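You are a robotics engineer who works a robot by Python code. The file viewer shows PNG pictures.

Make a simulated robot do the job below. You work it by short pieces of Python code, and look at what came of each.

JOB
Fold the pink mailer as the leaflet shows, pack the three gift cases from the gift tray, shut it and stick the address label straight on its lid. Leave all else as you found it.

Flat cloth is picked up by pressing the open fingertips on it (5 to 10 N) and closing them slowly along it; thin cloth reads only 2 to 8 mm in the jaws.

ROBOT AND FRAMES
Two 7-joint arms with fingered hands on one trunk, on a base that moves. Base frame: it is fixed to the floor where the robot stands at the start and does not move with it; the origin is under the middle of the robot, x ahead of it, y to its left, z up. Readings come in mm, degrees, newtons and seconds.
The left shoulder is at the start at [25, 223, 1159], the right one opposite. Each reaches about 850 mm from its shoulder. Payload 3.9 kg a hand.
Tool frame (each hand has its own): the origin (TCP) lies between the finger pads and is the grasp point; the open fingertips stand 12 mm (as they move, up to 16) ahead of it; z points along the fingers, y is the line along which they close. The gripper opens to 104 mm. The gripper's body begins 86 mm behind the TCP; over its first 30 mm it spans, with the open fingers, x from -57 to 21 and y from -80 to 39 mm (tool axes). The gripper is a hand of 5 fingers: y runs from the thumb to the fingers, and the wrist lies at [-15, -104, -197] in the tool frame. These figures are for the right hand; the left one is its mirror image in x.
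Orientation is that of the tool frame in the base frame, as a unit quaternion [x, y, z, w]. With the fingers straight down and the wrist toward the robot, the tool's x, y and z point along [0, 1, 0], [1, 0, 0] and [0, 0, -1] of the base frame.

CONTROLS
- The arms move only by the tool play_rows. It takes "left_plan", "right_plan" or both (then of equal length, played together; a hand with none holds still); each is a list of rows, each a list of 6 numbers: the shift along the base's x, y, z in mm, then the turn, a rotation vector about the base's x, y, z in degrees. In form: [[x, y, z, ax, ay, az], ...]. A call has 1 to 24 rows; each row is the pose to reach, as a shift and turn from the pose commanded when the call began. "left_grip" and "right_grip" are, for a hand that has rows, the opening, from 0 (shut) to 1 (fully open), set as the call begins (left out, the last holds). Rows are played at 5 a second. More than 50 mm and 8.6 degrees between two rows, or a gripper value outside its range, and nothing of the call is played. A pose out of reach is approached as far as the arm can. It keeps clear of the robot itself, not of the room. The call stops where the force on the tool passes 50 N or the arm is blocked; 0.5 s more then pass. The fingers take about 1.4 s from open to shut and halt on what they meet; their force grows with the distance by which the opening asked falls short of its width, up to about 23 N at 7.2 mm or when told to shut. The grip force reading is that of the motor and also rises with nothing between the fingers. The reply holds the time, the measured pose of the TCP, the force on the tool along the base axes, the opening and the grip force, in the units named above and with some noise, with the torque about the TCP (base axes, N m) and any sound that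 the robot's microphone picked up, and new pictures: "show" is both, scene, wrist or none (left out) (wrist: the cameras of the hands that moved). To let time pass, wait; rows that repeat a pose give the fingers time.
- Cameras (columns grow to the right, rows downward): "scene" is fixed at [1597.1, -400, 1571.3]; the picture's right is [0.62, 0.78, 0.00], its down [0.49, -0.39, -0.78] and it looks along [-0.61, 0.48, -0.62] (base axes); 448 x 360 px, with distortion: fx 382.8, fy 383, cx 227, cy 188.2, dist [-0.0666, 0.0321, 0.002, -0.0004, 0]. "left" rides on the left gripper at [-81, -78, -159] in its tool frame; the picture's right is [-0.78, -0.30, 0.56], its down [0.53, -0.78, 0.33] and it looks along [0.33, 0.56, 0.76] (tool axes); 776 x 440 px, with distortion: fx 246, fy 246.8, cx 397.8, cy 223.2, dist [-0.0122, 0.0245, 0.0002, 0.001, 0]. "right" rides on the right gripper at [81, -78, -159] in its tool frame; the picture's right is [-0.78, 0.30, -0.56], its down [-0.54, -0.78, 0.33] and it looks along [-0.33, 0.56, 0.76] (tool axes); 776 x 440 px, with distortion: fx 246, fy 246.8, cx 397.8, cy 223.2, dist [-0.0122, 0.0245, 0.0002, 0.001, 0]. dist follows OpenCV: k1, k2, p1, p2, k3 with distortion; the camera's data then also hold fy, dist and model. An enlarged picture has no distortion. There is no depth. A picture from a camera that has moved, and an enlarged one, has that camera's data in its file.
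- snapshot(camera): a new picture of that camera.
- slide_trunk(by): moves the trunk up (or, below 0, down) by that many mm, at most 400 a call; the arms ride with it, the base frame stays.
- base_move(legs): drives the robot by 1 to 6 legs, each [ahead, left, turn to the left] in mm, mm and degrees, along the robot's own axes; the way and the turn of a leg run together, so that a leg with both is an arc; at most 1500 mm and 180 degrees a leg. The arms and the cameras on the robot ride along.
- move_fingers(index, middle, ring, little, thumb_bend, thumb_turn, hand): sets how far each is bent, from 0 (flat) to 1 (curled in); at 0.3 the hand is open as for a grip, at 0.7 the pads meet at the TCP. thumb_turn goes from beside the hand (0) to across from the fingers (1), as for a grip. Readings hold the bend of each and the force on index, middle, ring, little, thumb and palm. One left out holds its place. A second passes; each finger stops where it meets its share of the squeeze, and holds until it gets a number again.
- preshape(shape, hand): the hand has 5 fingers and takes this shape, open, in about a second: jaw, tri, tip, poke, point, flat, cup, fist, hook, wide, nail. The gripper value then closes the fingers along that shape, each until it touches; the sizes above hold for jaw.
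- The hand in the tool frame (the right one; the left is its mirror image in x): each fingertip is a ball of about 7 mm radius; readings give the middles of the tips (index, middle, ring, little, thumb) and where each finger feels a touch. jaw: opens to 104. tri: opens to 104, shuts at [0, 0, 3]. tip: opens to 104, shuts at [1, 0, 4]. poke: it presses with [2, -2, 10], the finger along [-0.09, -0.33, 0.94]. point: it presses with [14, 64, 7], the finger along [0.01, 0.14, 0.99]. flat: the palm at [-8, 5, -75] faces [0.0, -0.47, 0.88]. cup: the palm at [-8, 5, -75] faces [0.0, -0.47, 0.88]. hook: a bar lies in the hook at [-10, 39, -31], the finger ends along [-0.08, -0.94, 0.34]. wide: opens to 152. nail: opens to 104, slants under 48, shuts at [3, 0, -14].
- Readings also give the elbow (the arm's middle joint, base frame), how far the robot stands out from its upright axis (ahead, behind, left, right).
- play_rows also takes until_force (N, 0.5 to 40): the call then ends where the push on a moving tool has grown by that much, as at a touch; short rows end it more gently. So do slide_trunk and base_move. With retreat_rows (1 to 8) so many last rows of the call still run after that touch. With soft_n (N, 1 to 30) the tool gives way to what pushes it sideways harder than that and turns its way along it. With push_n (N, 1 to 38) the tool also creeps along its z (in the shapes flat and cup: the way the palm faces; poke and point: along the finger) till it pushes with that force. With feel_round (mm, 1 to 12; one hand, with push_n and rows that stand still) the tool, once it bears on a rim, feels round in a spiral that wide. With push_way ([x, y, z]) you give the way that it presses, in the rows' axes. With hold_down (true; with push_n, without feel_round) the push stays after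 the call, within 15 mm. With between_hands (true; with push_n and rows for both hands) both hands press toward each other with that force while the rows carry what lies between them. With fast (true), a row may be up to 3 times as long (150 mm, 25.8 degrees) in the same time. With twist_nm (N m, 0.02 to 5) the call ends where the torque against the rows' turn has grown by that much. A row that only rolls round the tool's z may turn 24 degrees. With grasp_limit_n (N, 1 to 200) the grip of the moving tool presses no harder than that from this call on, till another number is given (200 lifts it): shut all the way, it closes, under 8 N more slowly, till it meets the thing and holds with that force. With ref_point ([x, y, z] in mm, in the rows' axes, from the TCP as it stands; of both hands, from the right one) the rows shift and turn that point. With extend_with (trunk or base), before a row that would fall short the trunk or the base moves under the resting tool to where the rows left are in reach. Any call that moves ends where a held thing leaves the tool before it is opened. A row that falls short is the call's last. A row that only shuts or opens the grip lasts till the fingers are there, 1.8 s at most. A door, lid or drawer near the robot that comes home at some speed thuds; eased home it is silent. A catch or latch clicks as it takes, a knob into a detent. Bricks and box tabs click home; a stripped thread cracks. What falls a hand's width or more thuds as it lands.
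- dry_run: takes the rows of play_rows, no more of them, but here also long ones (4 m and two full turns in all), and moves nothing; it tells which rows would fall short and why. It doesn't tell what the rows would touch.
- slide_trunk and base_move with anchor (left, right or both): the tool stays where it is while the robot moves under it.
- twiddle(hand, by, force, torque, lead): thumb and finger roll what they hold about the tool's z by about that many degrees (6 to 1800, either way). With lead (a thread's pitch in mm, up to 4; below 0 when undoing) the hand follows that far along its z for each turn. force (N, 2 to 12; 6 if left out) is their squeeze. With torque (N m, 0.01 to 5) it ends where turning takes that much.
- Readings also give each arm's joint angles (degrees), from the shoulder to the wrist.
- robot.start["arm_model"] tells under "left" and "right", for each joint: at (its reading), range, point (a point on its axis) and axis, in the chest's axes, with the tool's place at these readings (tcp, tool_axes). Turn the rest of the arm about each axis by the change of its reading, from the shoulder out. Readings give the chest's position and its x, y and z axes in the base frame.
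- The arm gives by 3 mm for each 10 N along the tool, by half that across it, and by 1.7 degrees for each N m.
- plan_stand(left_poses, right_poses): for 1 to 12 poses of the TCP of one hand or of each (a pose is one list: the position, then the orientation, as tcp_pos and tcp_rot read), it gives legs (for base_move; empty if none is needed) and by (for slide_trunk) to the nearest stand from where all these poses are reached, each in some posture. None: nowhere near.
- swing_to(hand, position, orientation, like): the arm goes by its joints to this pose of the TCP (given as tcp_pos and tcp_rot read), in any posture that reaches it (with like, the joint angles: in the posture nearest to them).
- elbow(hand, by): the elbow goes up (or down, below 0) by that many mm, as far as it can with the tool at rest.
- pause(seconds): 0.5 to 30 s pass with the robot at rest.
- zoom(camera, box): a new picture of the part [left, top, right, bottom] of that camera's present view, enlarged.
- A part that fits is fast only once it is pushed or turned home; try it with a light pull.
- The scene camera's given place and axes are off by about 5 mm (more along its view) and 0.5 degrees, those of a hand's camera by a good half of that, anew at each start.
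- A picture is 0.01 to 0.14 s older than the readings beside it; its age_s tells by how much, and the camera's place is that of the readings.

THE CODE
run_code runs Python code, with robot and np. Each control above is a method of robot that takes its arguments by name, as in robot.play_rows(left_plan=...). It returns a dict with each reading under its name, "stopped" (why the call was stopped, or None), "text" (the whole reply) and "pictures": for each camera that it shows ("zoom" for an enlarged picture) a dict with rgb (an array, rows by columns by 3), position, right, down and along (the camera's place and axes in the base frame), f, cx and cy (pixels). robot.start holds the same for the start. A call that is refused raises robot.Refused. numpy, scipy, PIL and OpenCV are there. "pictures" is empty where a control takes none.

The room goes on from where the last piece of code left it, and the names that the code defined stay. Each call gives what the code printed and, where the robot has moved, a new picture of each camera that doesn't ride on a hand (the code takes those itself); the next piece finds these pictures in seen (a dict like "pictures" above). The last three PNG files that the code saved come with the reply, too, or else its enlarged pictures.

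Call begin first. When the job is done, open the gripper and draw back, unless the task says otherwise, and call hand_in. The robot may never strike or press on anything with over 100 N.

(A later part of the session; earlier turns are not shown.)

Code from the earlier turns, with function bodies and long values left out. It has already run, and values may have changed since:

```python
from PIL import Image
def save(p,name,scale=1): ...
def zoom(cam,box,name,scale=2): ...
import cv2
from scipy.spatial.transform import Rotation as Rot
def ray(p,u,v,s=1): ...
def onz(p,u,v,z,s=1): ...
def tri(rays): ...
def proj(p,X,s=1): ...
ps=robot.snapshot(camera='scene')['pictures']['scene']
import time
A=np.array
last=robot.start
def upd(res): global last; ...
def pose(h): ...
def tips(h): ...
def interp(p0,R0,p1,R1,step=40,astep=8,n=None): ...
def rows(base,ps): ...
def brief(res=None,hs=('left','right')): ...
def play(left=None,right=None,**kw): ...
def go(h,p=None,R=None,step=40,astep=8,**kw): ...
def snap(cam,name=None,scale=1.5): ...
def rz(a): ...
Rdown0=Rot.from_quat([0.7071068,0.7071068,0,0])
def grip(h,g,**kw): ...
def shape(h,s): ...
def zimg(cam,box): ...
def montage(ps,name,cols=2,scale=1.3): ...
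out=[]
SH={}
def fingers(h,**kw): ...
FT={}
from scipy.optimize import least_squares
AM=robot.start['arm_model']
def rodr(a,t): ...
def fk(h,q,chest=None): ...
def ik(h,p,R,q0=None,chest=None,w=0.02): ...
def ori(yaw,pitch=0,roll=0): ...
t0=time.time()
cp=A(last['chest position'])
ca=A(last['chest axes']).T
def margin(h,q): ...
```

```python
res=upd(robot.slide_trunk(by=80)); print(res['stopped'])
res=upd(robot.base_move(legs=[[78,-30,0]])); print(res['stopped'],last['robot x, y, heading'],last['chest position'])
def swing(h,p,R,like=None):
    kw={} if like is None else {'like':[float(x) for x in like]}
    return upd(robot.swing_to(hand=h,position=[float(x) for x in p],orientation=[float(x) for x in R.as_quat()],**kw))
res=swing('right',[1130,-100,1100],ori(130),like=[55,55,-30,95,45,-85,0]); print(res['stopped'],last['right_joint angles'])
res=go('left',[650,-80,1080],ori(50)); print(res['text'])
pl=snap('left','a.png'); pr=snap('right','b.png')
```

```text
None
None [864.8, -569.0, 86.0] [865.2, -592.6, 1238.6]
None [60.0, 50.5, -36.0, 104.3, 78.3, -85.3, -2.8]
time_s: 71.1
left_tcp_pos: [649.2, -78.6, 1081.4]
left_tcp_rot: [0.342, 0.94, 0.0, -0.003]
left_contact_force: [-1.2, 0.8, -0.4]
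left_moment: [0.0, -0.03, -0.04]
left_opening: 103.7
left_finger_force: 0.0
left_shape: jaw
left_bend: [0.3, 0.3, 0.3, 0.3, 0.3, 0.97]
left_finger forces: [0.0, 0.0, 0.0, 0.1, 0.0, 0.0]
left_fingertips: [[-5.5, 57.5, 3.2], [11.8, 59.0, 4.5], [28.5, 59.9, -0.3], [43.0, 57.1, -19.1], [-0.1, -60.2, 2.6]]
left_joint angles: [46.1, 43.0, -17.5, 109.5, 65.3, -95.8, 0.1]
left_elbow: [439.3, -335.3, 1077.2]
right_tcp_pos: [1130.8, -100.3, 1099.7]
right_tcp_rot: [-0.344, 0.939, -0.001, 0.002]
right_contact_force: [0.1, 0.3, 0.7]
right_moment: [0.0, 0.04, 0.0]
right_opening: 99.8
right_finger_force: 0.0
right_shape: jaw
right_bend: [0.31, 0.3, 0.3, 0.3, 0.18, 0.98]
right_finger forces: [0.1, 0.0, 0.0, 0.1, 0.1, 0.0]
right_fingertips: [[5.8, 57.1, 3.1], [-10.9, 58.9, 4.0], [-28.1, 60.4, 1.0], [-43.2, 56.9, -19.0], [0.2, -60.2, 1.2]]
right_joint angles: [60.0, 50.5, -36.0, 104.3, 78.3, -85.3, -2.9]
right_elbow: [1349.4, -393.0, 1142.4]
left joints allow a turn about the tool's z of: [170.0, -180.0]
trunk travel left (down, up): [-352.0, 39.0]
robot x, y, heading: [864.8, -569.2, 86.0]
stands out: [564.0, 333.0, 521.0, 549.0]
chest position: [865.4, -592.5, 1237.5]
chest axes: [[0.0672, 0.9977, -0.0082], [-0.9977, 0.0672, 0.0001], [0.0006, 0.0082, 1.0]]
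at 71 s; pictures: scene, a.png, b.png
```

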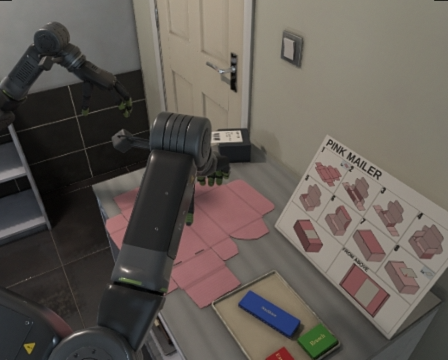

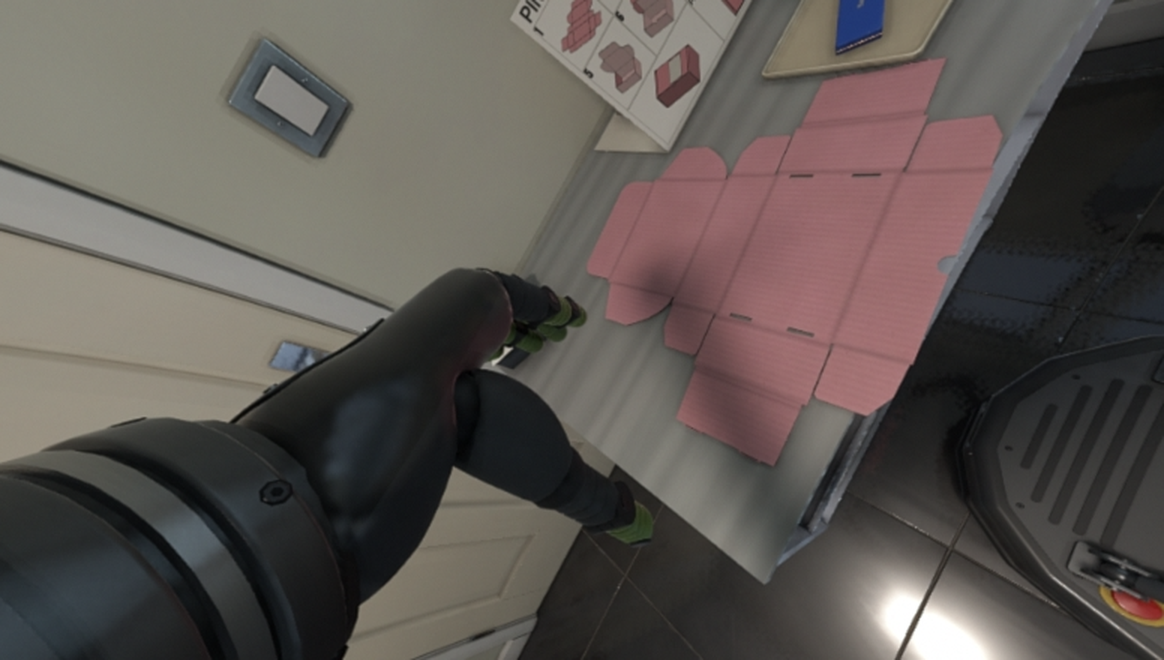

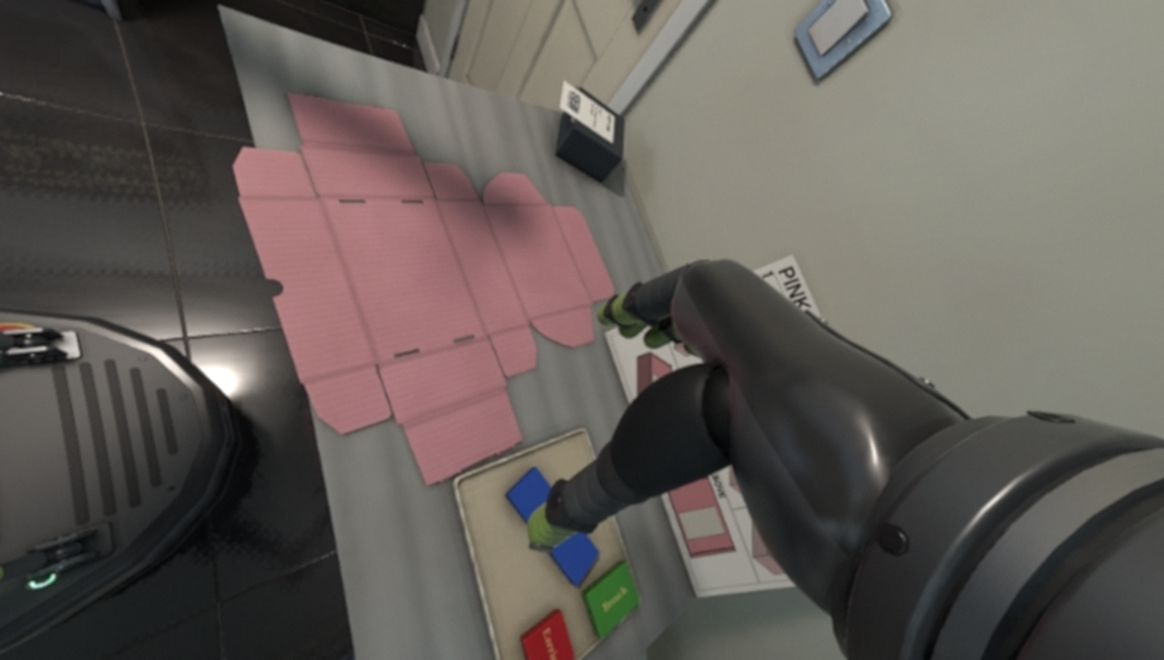

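```python
BC=A([900.3,-57.2,795.0]); BY=-1.69
def b2w(X): return BC+rz(BY).apply(A(X,float))
def w2b(X): return rz(-BY).apply(A(X,float)-BC)
def rect(p,u0,u1,v0,v1,w=0,s=3,grid=20,name=None):
    us=np.arange(u0,u1,1/s)+0.5/s; vs=np.arange(v1,v0,-1/s)-0.5/s
    U,V=np.meshgrid(us,vs); X=b2w(np.c_[U.ravel(),V.ravel(),np.full(U.size,w)])
    c=(X-p['position'])@A([p['right'],p['down'],p['along']]).T
    x=c[:,0]/c[:,2];y=c[:,1]/c[:,2]
    if p.get('dist') is not None:
        k1,k2,p1,p2,k3=p['dist']; r2=x*x+y*y; rad=1+k1*r2+k2*r2**2
        x,y=x*rad+2*p1*x*y+p2*(r2+2*x*x),y*rad+p1*(r2+2*y*y)+2*p2*x*y
    mx=(x*p['f']+p['cx']).reshape(U.shape).astype(np.float32); my=(y*p.get('fy',p['f'])+p['cy']).reshape(U.shape).astype(np.float32)
    im=cv2.remap(np.asarray(p['rgb']).astype(np.uint8),mx,my,cv2.INTER_CUBIC)
    if grid:
        for u in np.arange(np.ceil(u0/grid)*grid,u1,grid):
            X_=int((u-u0)*s); cv2.putText(im,str(int(u)),(X_-12,12),0,0.38,(255,255,0),1)
            for v in np.arange(np.ceil(v0/grid)*grid,v1,grid): cv2.circle(im,(X_,int((v1-v)*s)),1,(0,255,255),-1)
        for v in np.arange(np.ceil(v0/grid)*grid,v1,grid): cv2.putText(im,str(int(v)),(0,int((v1-v)*s)+4),0,0.38,(255,255,0),1)
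    if name: Image.fromarray(im).save(name)
    return im
def zat(cam,X,half,p=None):
    p=p or snap(cam); u,v=proj(p,X)[0]; H,Wd=p['rgb'].shape[:2]; hv=half*H/Wd
    u=np.clip(u,half,Wd-half); v=np.clip(v,hv,H-hv)
    return zimg(cam,[int(u-half),int(v-hv),int(u+half),int(v+hv)])
za=zat('left',b2w([-165,0,0]),150); rect(za,-265,-60,-145,145,s=4,name='a.png')
zb=zat('right',b2w([165,0,0]),150); rect(zb,60,265,-145,145,s=4,name='b.png')
zc=zat('left',b2w([0,230,0]),130); rect(zc,-180,180,120,340,s=4,name='c.png');
```

```text
at 71 s; pictures: a.png, b.png, c.png
```

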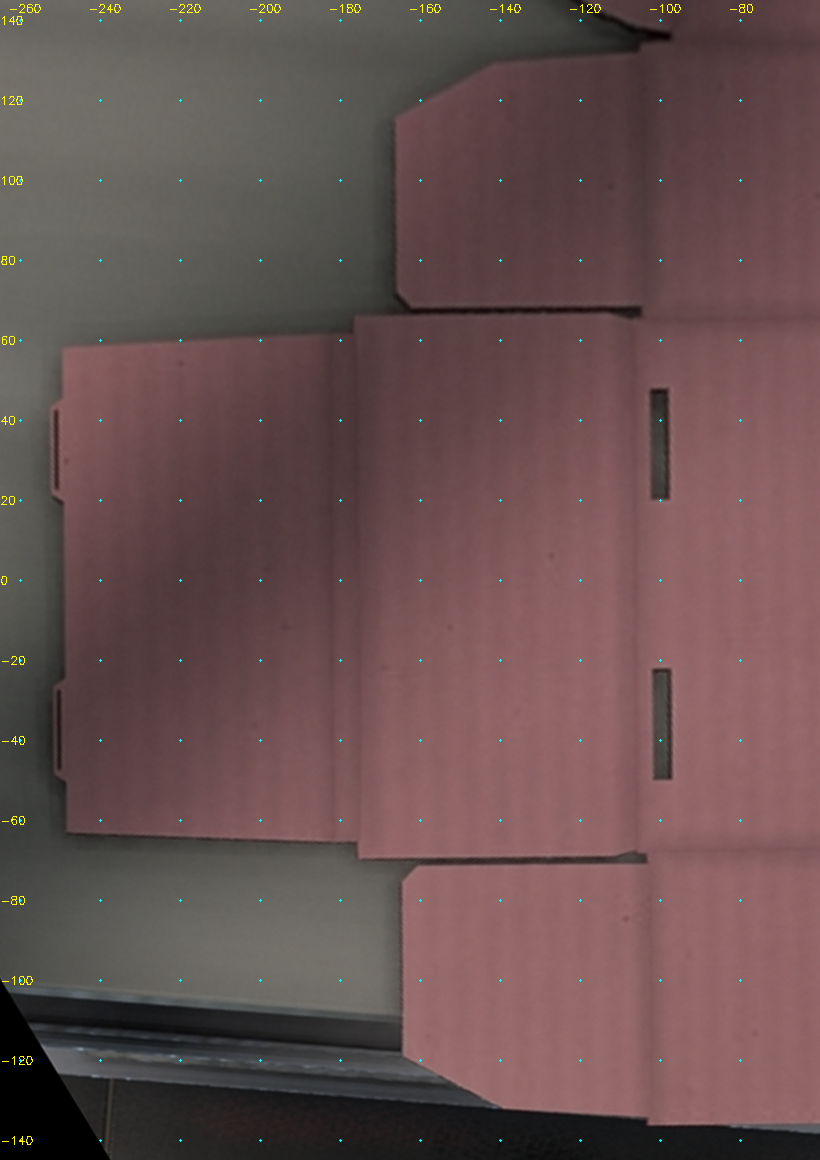

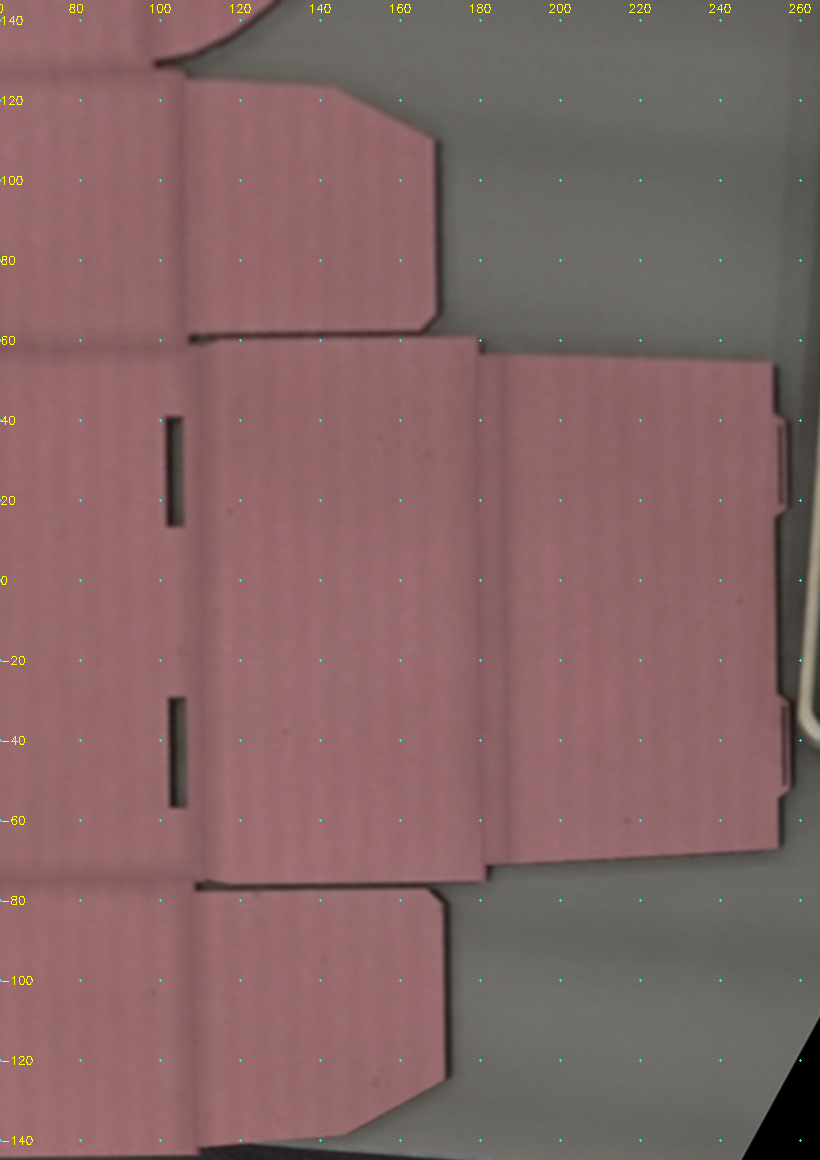

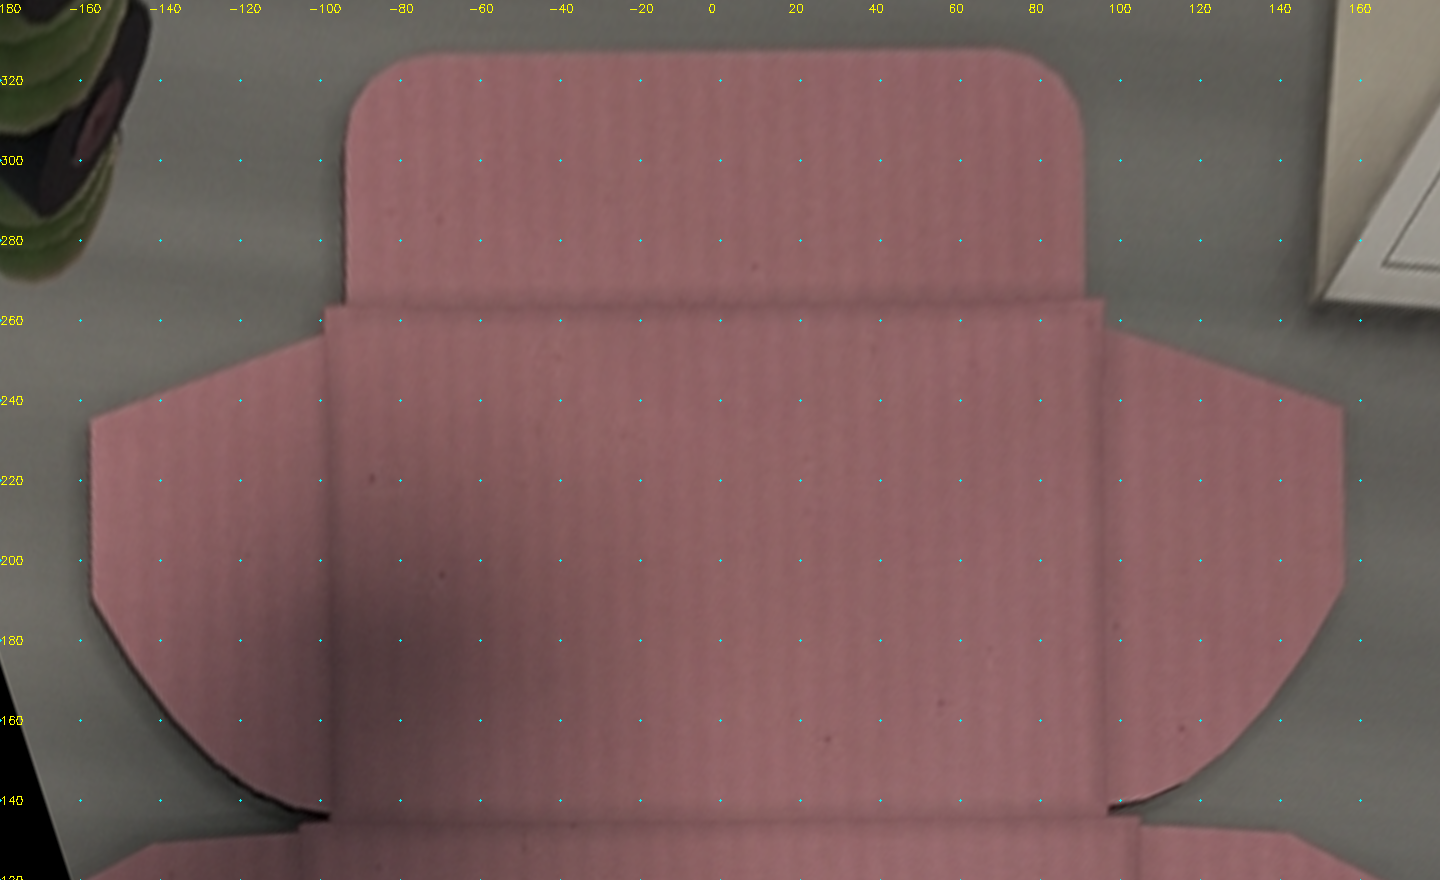

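```python
def mir(P): return [(-u,v) for u,v in P]
def mirv(P): return [(u,-v) for u,v in P]
earB=[(104.5,69.5),(162.5,69.5),(166.7,73.5),(166.7,117.5),(142,131),(104.5,133.3)]
dust=[(97,138),(107,140),(117,145),(127,153),(137,164),(147,178),(156.8,193),(156.8,237),(97,258.5)]
inner=[(183.6,-63.5),(250.5,-60.8),(250.5,-47.5),(253.7,-45.5),(253.7,-24),(250.5,-22),(250.5,22),(253.7,24),(253.7,45.5),(250.5,47.5),(250.5,60.8),(183.6,63.5)]
tk=[(92.5,265.3)]+[(72.5+20*np.cos(a),308+20*np.sin(a)) for a in np.radians([0,22,45,68,90])]
PAN={ # name:(parent, hinge point, hinge axis, polygon)
'base':(None,None,None,[(-107.5,-66.6),(107.5,-66.6),(107.5,66.6),(-107.5,66.6)]),
'front':('base',(0,-66.6),(-1,0),[(-105,-66.6),(-105,-134.7),(-12,-134.7),(-8,-126),(0,-123),(8,-126),(12,-134.7),(105,-134.7),(105,-66.6)]),
'back':('base',(0,66.6),(1,0),[(-105,66.6),(-105,135.5),(105,135.5),(105,66.6)]),
'lid':('back',(0,135.5),(1,0),[(-97.3,135.5),(-97.3,265.3),(97.3,265.3),(97.3,135.5)]),
'tuck':('lid',(0,265.3),(1,0),tk+mir(tk)[::-1])}
for s,n,f in ((1,'R',lambda P:P),(-1,'L',mir)):
    PAN['eF'+n]=('front',(104.5*s,0),(0,-s),f(mirv(earB)))
    PAN['eB'+n]=('back',(104.5*s,0),(0,-s),f(earB))
    PAN['d'+n]=('lid',(96.5*s,0),(0,-s),f(dust))
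    PAN['o'+n]=('base',(107.5*s,0),(0,-s),f([(107.5,-68),(177.3,-68),(177.3,68),(107.5,68)]))
    PAN['b'+n]=('o'+n,(177.3*s,0),(0,-s),f([(177.3,-63.7),(183.6,-63.5),(183.6,63.5),(177.3,63.7)]))
    PAN['i'+n]=('b'+n,(183.6*s,0),(0,-s),f(inner))
def ptf(name,ang):
    par,hp,ax,_=PAN[name]
    if par is None: return np.eye(3),np.zeros(3)
    R,t=ptf(par,ang); hp=A([*hp,-1.0]); Ri=rodr(A([*ax,0.]),np.radians(ang.get(name,0)))
    return R@Ri,t+R@(hp-Ri@hp)
def ppt(name,uv,ang,w=0):
    R,t=ptf(name,ang); uv=np.atleast_2d(A(uv,float)); X=np.c_[uv,np.full(len(uv),w)]@R.T+t
    return X if len(X)>1 else X[0]
ANG={}
def overlay(p,name=None,ang=None,scale=1.5,only=None):
    ang=ANG if ang is None else ang
    im=A(Image.fromarray(np.asarray(p['rgb']).astype(np.uint8)).resize((int(p['rgb'].shape[1]*scale),int(p['rgb'].shape[0]*scale)),Image.LANCZOS))
    for k in PAN:
        if only and k not in only: continue
        X=b2w(ppt(k,PAN[k][3],ang))
        if np.min((X-p['position'])@p['along'])<20: continue
        uv=proj(p,X,scale); cv2.polylines(im,[np.round(uv*16).astype(np.int32)],True,(0,255,255),1,cv2.LINE_AA,4)
    if name: Image.fromarray(im).save(name)
    return im
views=[]
def both(pl,Rl,pr,Rr,**kw):
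    a=interp(*pose('left'),A(pl,float),Rl);b=interp(*pose('right'),A(pr,float),Rr);n=max(len(a),len(b))
    return play(left=interp(*pose('left'),A(pl,float),Rl,n=n),right=interp(*pose('right'),A(pr,float),Rr,n=n),**kw)
def takeviews():
    upd(robot.pause(seconds=0.5))
    for h in ('left','right'): views.append((h,snap(h),pose(h)))
takeviews()
for a,b in [(([720,0,950],ori(20)),([1080,-20,960],ori(160))),(([680,-120,930],ori(80,20)),([1100,-140,930],ori(100,20))),(([700,100,980],ori(-10,0,-15)),([1060,50,1000],ori(185,0,15))),(([700,-100,1000],ori(60,25,20)),([1100,-130,1000],ori(120,25,-20)))]:
    res=both(*a,*b); print(res['stopped'],last['left_joint angles'],last['right_joint angles']); takeviews()
views.append(('scene',ps,None))
montage([{'rgb':overlay(v[1],scale=1)} for v in views[2:10]],'a.png',2,1)
```

```text
None [49.5, 27.8, -29.6, 75.1, 69.6, -83.7, -43.9] [58.5, 31.1, -43.9, 69.8, 82.4, -79.7, -49.7]
None [0.2, 28.9, -11.4, 130.0, 10.7, -66.4, 22.9] [7.7, 45.3, -24.4, 127.4, 16.6, -56.9, 34.6]
None [78.1, 12.9, -32.6, 12.2, 74.0, -91.5, -80.5] [80.9, 9.1, -48.2, 12.6, 88.1, -93.8, -79.9]
None [10.9, 37.3, -16.2, 133.7, 20.4, -65.0, 3.3] [16.6, 56.4, -27.0, 131.8, 27.9, -49.4, 13.1]
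at 84 s; pictures: scene, a.png
```

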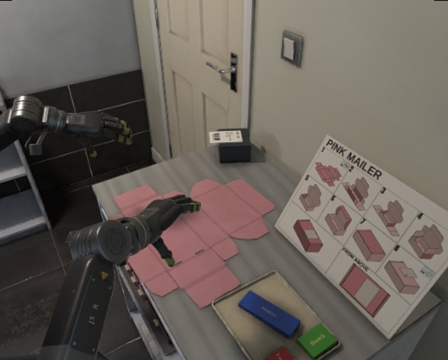

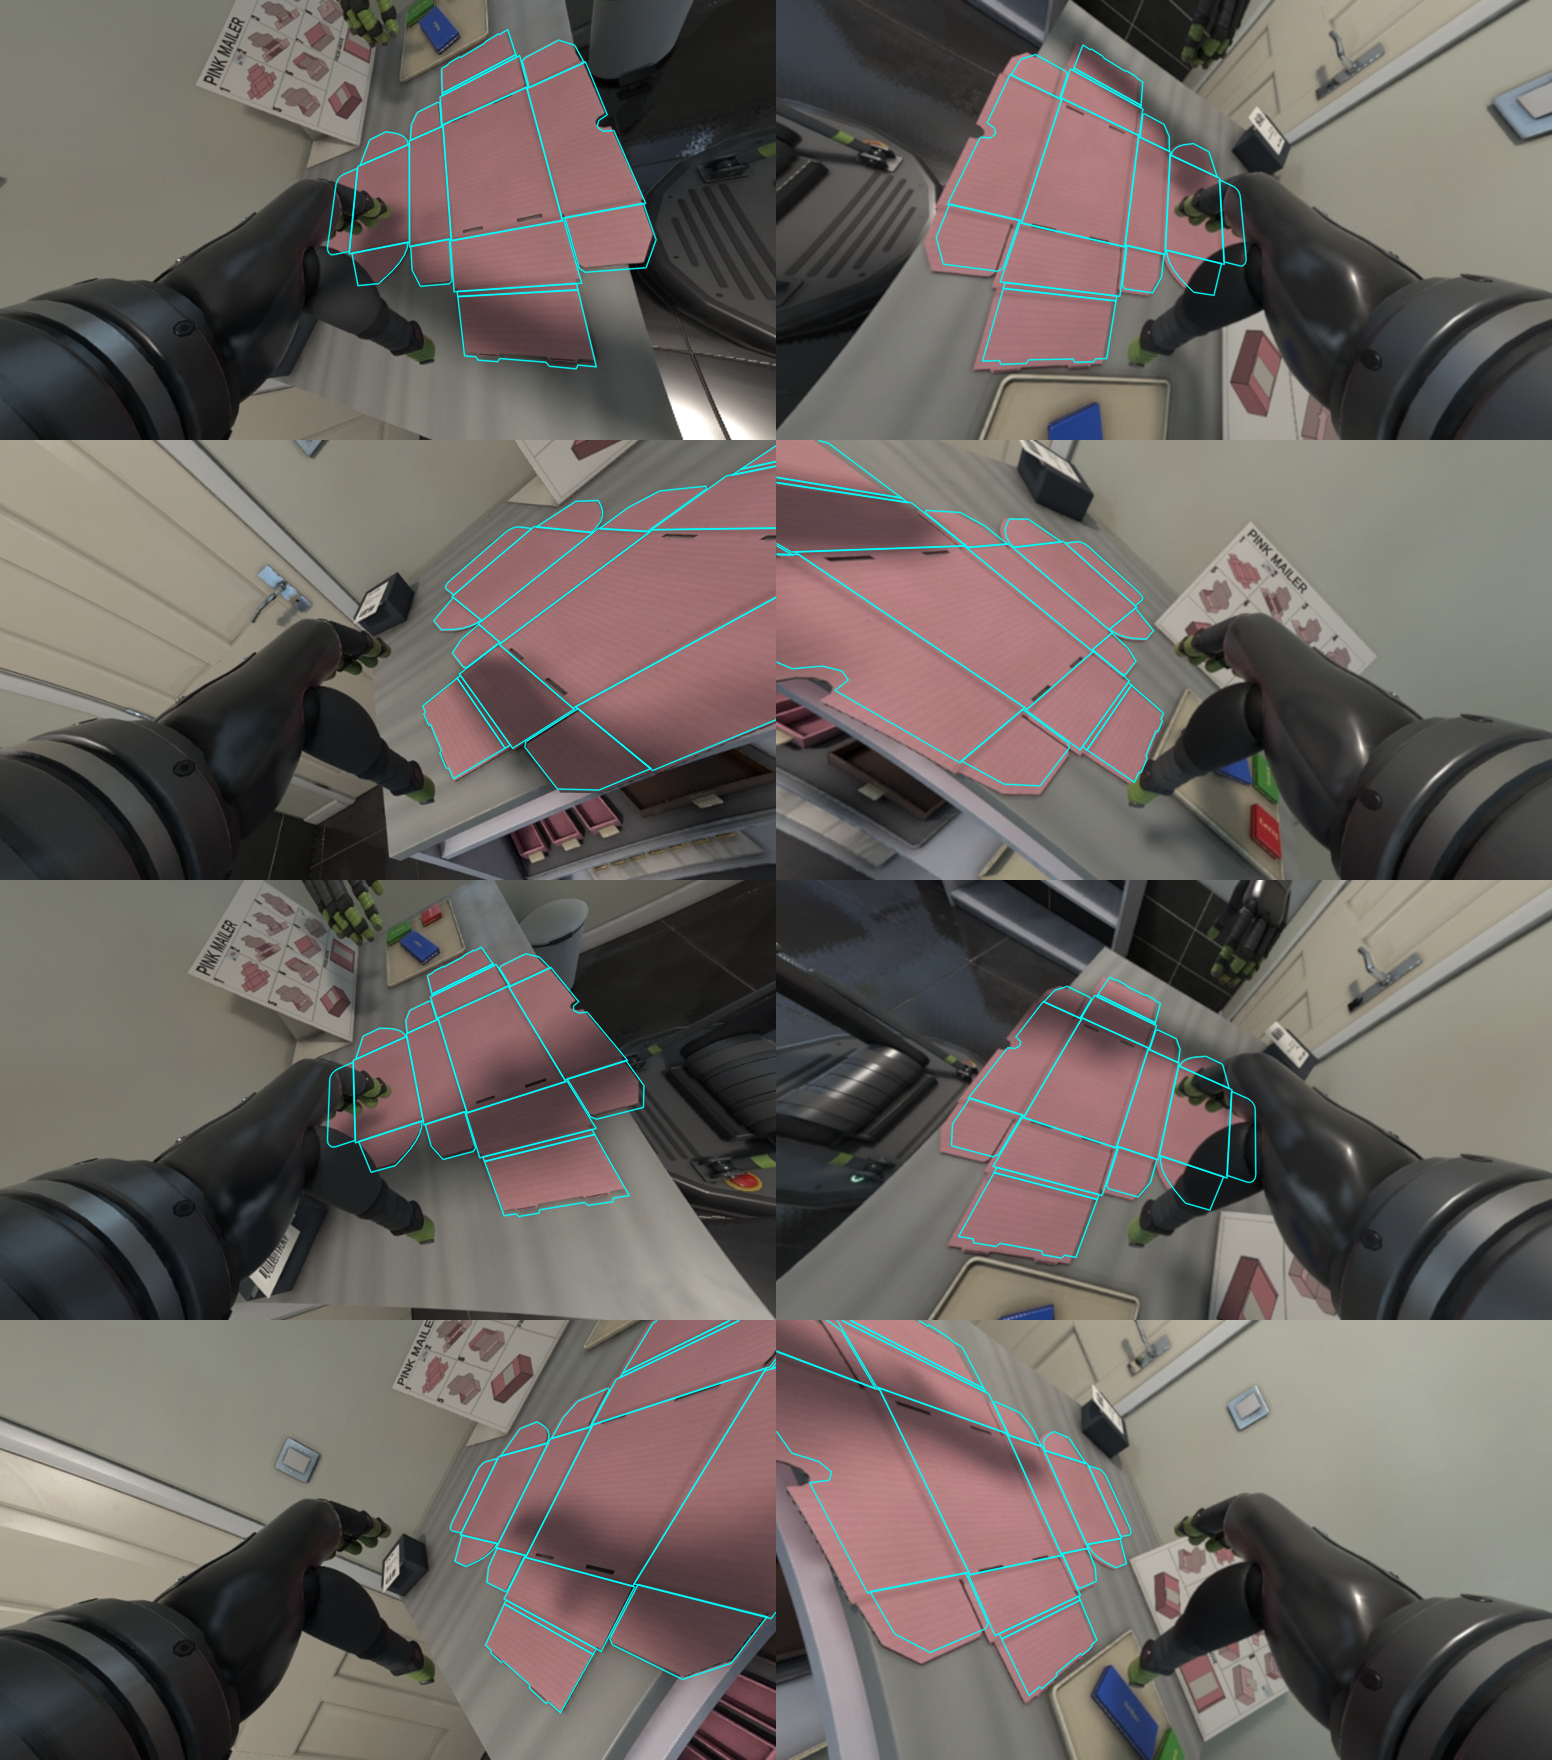

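```python
from scipy.ndimage import map_coordinates, gaussian_filter
from matplotlib.path import Path as MPath
```

```text
Traceback (most recent call last):
  File "code19", line 3, in <module>
    from matplotlib.path import Path as MPath
ModuleNotFoundError: No module named 'matplotlib'
at 84 s; pictures: none, as the robot has not moved
```

```python
from scipy.ndimage import map_coordinates, gaussian_filter
def inside_any(uv):
    return any(cv2.pointPolygonTest(A(PAN[k][3],np.float32),(float(uv[0]),float(uv[1])),True)>-1.5 for k in PAN)
EDGE=[]
for k in PAN:
    P=A(PAN[k][3],float)
    for a,b in zip(P,np.roll(P,-1,0)):
        L=np.linalg.norm(b-a)
        if L<18: continue
        t=(b-a)/L; n=A([t[1],-t[0]])
        if cv2.pointPolygonTest(P.astype(np.float32),tuple(map(float,(a+b)/2+n*0.8)),False)>0: n=-n
        for s in np.arange(5,L-4,7):
            x=a+t*s
            if not inside_any(x+n*4) and not inside_any(x+n*9): EDGE.append((k,x,t,n))
print(len(EDGE))
CAL={c:np.zeros(6) for c in ('left','right','scene')}
def corr(p,c6):
    q=dict(p); M=A([p['right'],p['down'],p['along']],float).T
    U,_,Vt=np.linalg.svd(M); M=U@Vt
    q['position']=A(p['position'],float)+M@c6[:3]; M=M@Rot.from_rotvec(np.radians(c6[3:])).as_matrix()
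    q['right'],q['down'],q['along']=M.T; return q
def pinkmap(p):
    I=np.asarray(p['rgb']).astype(float); return gaussian_filter((I[...,0]-I[...,1])/(I.sum(2)+40)*3,0.5)
def findedges(p,X,T,N,rng,pm):
    uv=proj(p,X);ut=proj(p,X+T)-uv;un=proj(p,X+N)-uv
    n=np.c_[ut[:,1],-ut[:,0]];n/=np.linalg.norm(n,axis=1)[:,None]; n*=np.sign((n*un).sum(1))[:,None]
    ss=np.arange(-rng,rng+.01,.25); H,Wd=pm.shape; out=[]
    dep=(X-p['position'])@p['along']
    for i in range(len(X)):
        if dep[i]<40 or not(rng+2<uv[i,0]<Wd-rng-2 and rng+2<uv[i,1]<H-rng-2): continue
        xy=uv[i]+ss[:,None]*n[i]; v=map_coordinates(pm,[xy[:,1],xy[:,0]],order=1)
        hi=v[:4].mean();lo=v[-4:].mean()
        if hi<0.22 or lo>0.12: continue
        j=np.argmax(v<(hi+lo)/2)
        if j<1: continue
        s=ss[j-1]+0.25*(v[j-1]-(hi+lo)/2)/(v[j-1]-v[j]); out.append((i,*(uv[i]+s*n[i]),*n[i]))
    return A(out)
EX=A([[*e[1],0] for e in EDGE]);ET=A([[*e[2],0] for e in EDGE]);EN=A([[*e[3],0] for e in EDGE])
x=np.r_[BC,BY,np.zeros(18),1.0,0]
cams=['left','right','scene']
def bw(x,X): return x[:3]+rz(x[3]).apply(X*x[22])
for rng in (16,8,4,3):
    obs=[]
    for c,p,_ in views:
        q=corr(p,x[4+6*cams.index(c):10+6*cams.index(c)]); obs.append(findedges(q,bw(x,EX),rz(x[3]).apply(ET),rz(x[3]).apply(EN),rng,pinkmap(p)))
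    def f(x):
        r=[]
        for (c,p,_),o in zip(views,obs):
            q=corr(p,x[4+6*cams.index(c):10+6*cams.index(c)]); uv=proj(q,bw(x,EX[o[:,0].astype(int)]))
            r.append(((uv-o[:,1:3])*o[:,3:5]).sum(1)+x[23])
        return np.r_[np.concatenate(r),x[4:22]/np.tile([3,3,3,.3,.3,.3],3)]
    s=least_squares(f,x,loss='soft_l1',f_scale=0.7); x=s.x
    print(rng,[len(o) for o in obs],np.round(np.median(abs(s.fun)),2),np.round(x,2).tolist())
```

```text
190
16 [180, 177, 160, 136, 120, 130, 162, 129, 124, 119, 177] 0.3 [904.59, -62.01, 795.46, -1.18, 2.83, -2.07, -5.89, -0.12, 0.03, 0.05, -0.29, -1.55, 0.69, -0.14, 0.56, -0.01, 1.0, 1.12, -6.48, -0.05, -0.07, -0.25, 1.0, 0.43]
8 [184, 184, 158, 142, 126, 138, 162, 138, 128, 133, 176] 0.27 [904.76, -62.0, 795.29, -1.22, 3.16, -1.69, -5.52, -0.05, 0.02, 0.05, -0.75, -1.73, 0.65, -0.2, 0.61, 0.0, 1.55, 1.07, -7.27, -0.06, -0.09, -0.28, 1.0, 0.42]
4 [188, 187, 160, 145, 134, 139, 159, 137, 129, 137, 171] 0.25 [904.83, -61.92, 795.26, -1.23, 3.25, -1.26, -4.96, 0.01, 0.04, 0.04, -0.78, -1.73, 0.76, -0.21, 0.62, 0.02, 0.74, 0.58, -7.7, -0.09, -0.05, -0.29, 1.0, 0.38]
3 [186, 188, 156, 145, 133, 135, 157, 135, 126, 137, 173] 0.2 [904.87, -61.91, 795.06, -1.23, 3.36, -1.01, -4.77, 0.04, 0.04, 0.03, -0.9, -1.65, 0.74, -0.21, 0.63, 0.01, 0.38, 0.52, -7.68, -0.1, -0.04, -0.3, 1.0, 0.32]
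at 84 s; pictures: none, as the robot has not moved
```

```python
for i,c in enumerate(cams): CAL[c]=x[4+6*i:10+6*i].copy()
BC=x[:3].copy();BY=float(x[3]); print(BC,BY,x[22])
def snap(cam,name=None,scale=1.5):
    p=corr(robot.snapshot(camera=cam)['pictures'][cam],CAL[cam])
    if name: save(p,name,scale)
    return p
ZCHK=robot.zoom(camera='left',box=[300,150,500,300])['pictures']['zoom']; q=robot.snapshot(camera='left')['pictures']['left']
print(ZCHK['along'],q['along'],ZCHK['cx'],ZCHK['f'])
def zimg(cam,box): return corr(robot.zoom(camera=cam,box=[int(b) for b in box])['pictures']['zoom'],CAL[cam])
def marktips(p,im,scale,hs=('left','right')):
    for h in hs:
        for T in tips(h):
            d=(T-p['position'])@p['along']
            if d<20: continue
            u,v=proj(p,T,scale)[0]
            if abs(u)<1e4 and abs(v)<1e4: cv2.circle(im,(int(u),int(v)),int(7*p['f']*scale/d),(255,255,0),1,cv2.LINE_AA)
    return im
o=[]
for h,b in (('left',[290,170,520,380]),('right',[290,170,520,380]),('scene',[140,180,220,275])):
    p=zimg(h,b); o.append({'rgb':marktips(p,np.ascontiguousarray(p['rgb']).astype(np.uint8).copy(),1)})
p=zimg('scene',[80,110,150,165]); o.append({'rgb':marktips(p,np.ascontiguousarray(p['rgb']).astype(np.uint8).copy(),1)})
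montage(o,'a.png',2,1)
```

```text
[904.9 -61.9 795.1] -1.2284736796950704 1.0039143767324925
[ 0.   0.9 -0.3] [ 0.   0.9 -0.3] 381.8 726.2
at 84 s; pictures: a.png
```

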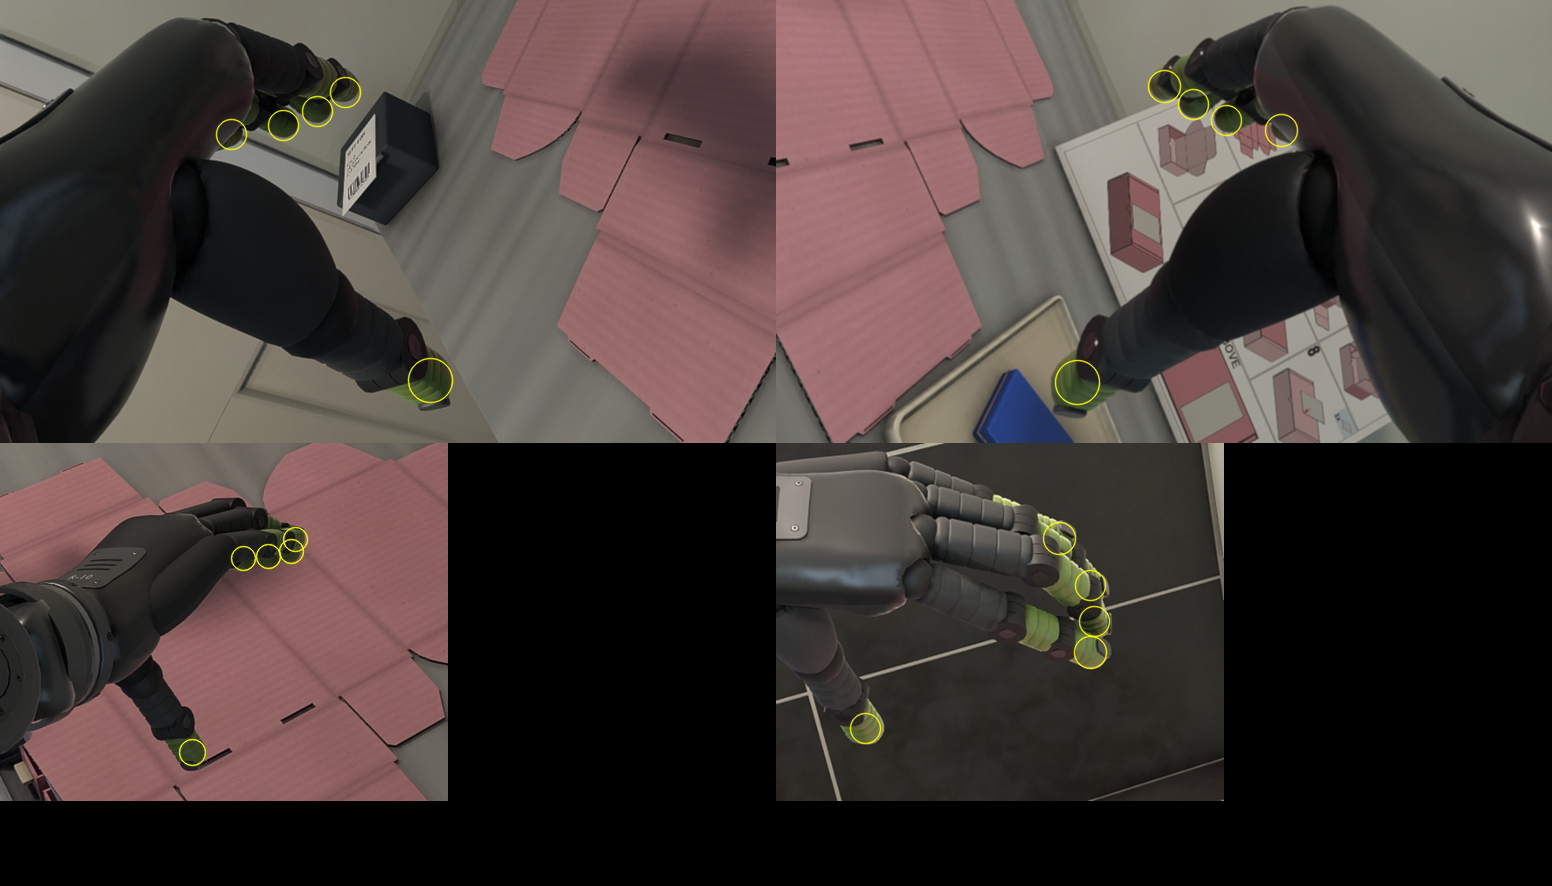

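```python
shape('left','nail'); grip('left',0.44); upd(robot.pause(seconds=1))
res=both([790,-50,880],ori(90),[1060,-110,900],ori(150,45)); print(res['stopped'])
print(last['left_fingertips'],last['left_bend'])
p=snap('right','b.png')
z=zat('right',pose('left')[0]+[0,0,25],70,p)
im=marktips(z,np.ascontiguousarray(z['rgb']).astype(np.uint8).copy(),1); save({'rgb':im},'a.png',1.8); print(z['position'],z['down'])
```

```text
None
[[-1.3, 30.3, -13.9], [8.7, -5.1, -47.3], [25.4, -7.1, -54.7], [36.2, -8.5, -62.0], [-0.5, -30.2, -14.9]] [0.61, 0.93, 0.95, 0.96, 0.4, 1.0]
[1161.8 -264.8  956.6] [ 0.5  0.3 -0.8]
at 91 s; pictures: scene, b.png, a.png
```

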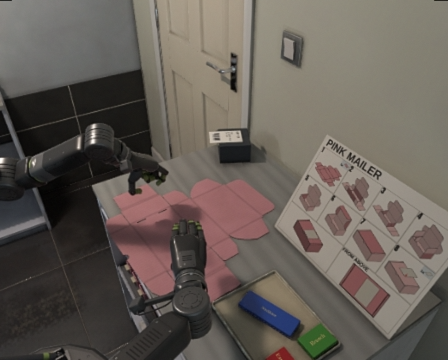

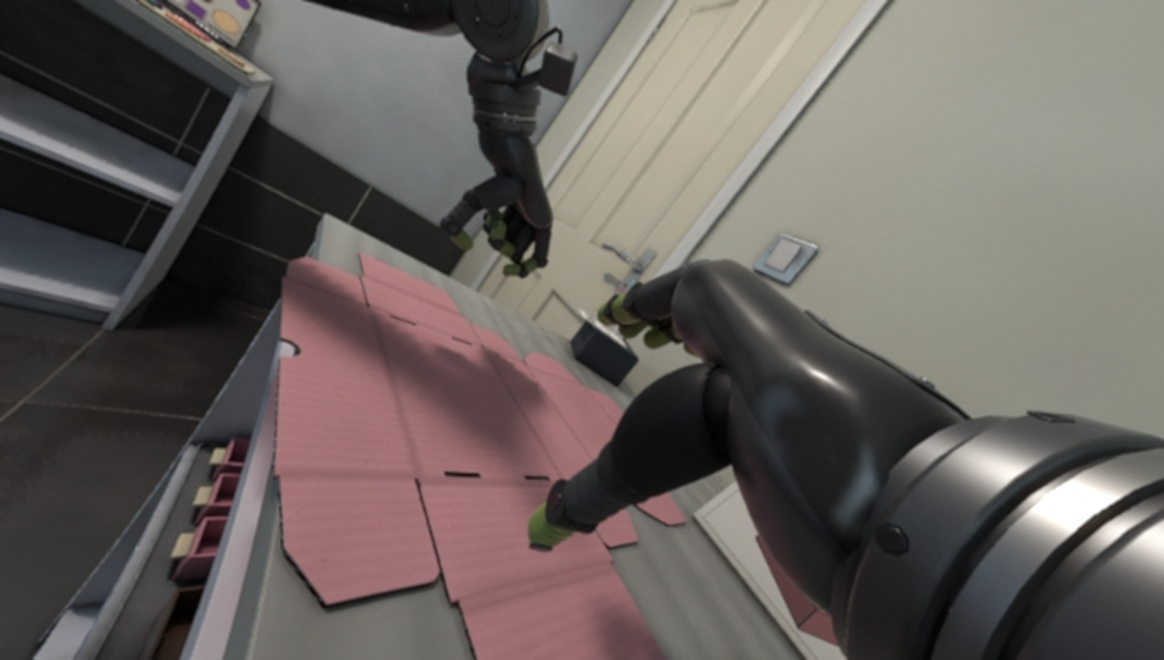

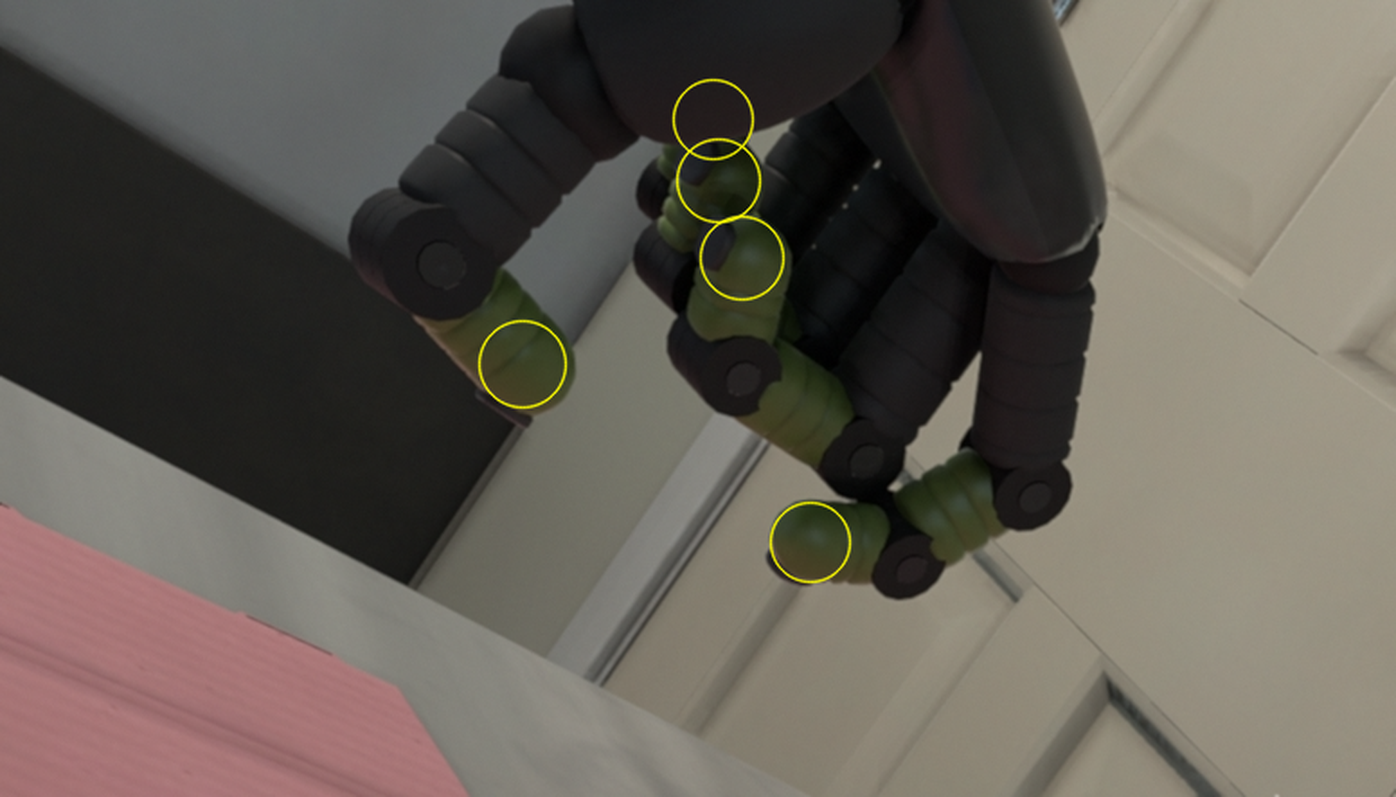

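```python
def warp(p,X):
    c=(X.reshape(-1,3)-p['position'])@A([p['right'],p['down'],p['along']]).T
    x=c[:,0]/c[:,2];y=c[:,1]/c[:,2]
    if p.get('dist') is not None:
        k1,k2,p1,p2,k3=p['dist']; r2=x*x+y*y; rad=1+k1*r2+k2*r2**2
        x,y=x*rad+2*p1*x*y+p2*(r2+2*x*x),y*rad+p1*(r2+2*y*y)+2*p2*x*y
    x[c[:,2]<=0]=1e3
    mx=(x*p['f']+p['cx']).reshape(X.shape[:2]).astype(np.float32); my=(y*p.get('fy',p['f'])+p['cy']).reshape(X.shape[:2]).astype(np.float32)
    return cv2.remap(np.asarray(p['rgb']).astype(np.uint8),mx,my,cv2.INTER_CUBIC)
def planeview(p,O,e1,e2,a0,a1,b0,b1,s=8,grid=10,name=None):
    U,V=np.meshgrid(np.arange(a0,a1,1/s),np.arange(b1,b0,-1/s))
    im=warp(p,A(O)+U[...,None]*A(e1)+V[...,None]*A(e2))
    for a in np.arange(np.ceil(a0/grid)*grid,a1,grid):
        cv2.putText(im,str(int(a)),(int((a-a0)*s)-10,12),0,0.38,(255,255,0),1)
        for b in np.arange(np.ceil(b0/grid)*grid,b1,grid): cv2.circle(im,(int((a-a0)*s),int((b1-b)*s)),1,(0,255,255),-1)
    for b in np.arange(np.ceil(b0/grid)*grid,b1,grid): cv2.putText(im,str(int(b)),(0,int((b1-b)*s)+4),0,0.38,(255,255,0),1)
    if name: Image.fromarray(im).save(name)
    return im
def upright(cam,X,half=150,W=800,H=600,p=None):
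    # virtual camera at the same place, looking at X, horizon level; half = mm across half the width at X
    p=p or snap(cam); d=A(X,float)-p['position']; D=np.linalg.norm(d); d/=D
    r=np.cross(d,[0,0,1.]); r/=np.linalg.norm(r); dn=np.cross(d,r); f=W/2*D/half
    q={'position':p['position'],'right':r,'down':dn,'along':d,'f':f,'cx':W/2,'cy':H/2}
    U,V=np.meshgrid((np.arange(W)-W/2)/f,(np.arange(H)-H/2)/f); G=p['position']+100*(d+U[...,None]*r+V[...,None]*dn)
    src=p
    cs=G[[0,0,-1,-1],[0,-1,0,-1]]
    if np.min((cs-p['position'])@p['along'])>20:
        uv=proj(p,cs); h0,w0=p['rgb'].shape[:2]
        b=[max(0,uv[:,0].min()),max(0,uv[:,1].min()),min(w0,uv[:,0].max()),min(h0,uv[:,1].max())]
        if b[2]-b[0]>20 and b[3]-b[1]>20 and (b[2]-b[0]<w0*.8 and b[3]-b[1]<h0*.85): src=zimg(cam,b)
    q['rgb']=warp(src,G); return q
T=tips('left')[4]
planeview(z,T,[0,1,0],[0,0,1],-40,100,-20,70,s=9,name='a.png');
```

```text
at 91 s; pictures: a.png
```

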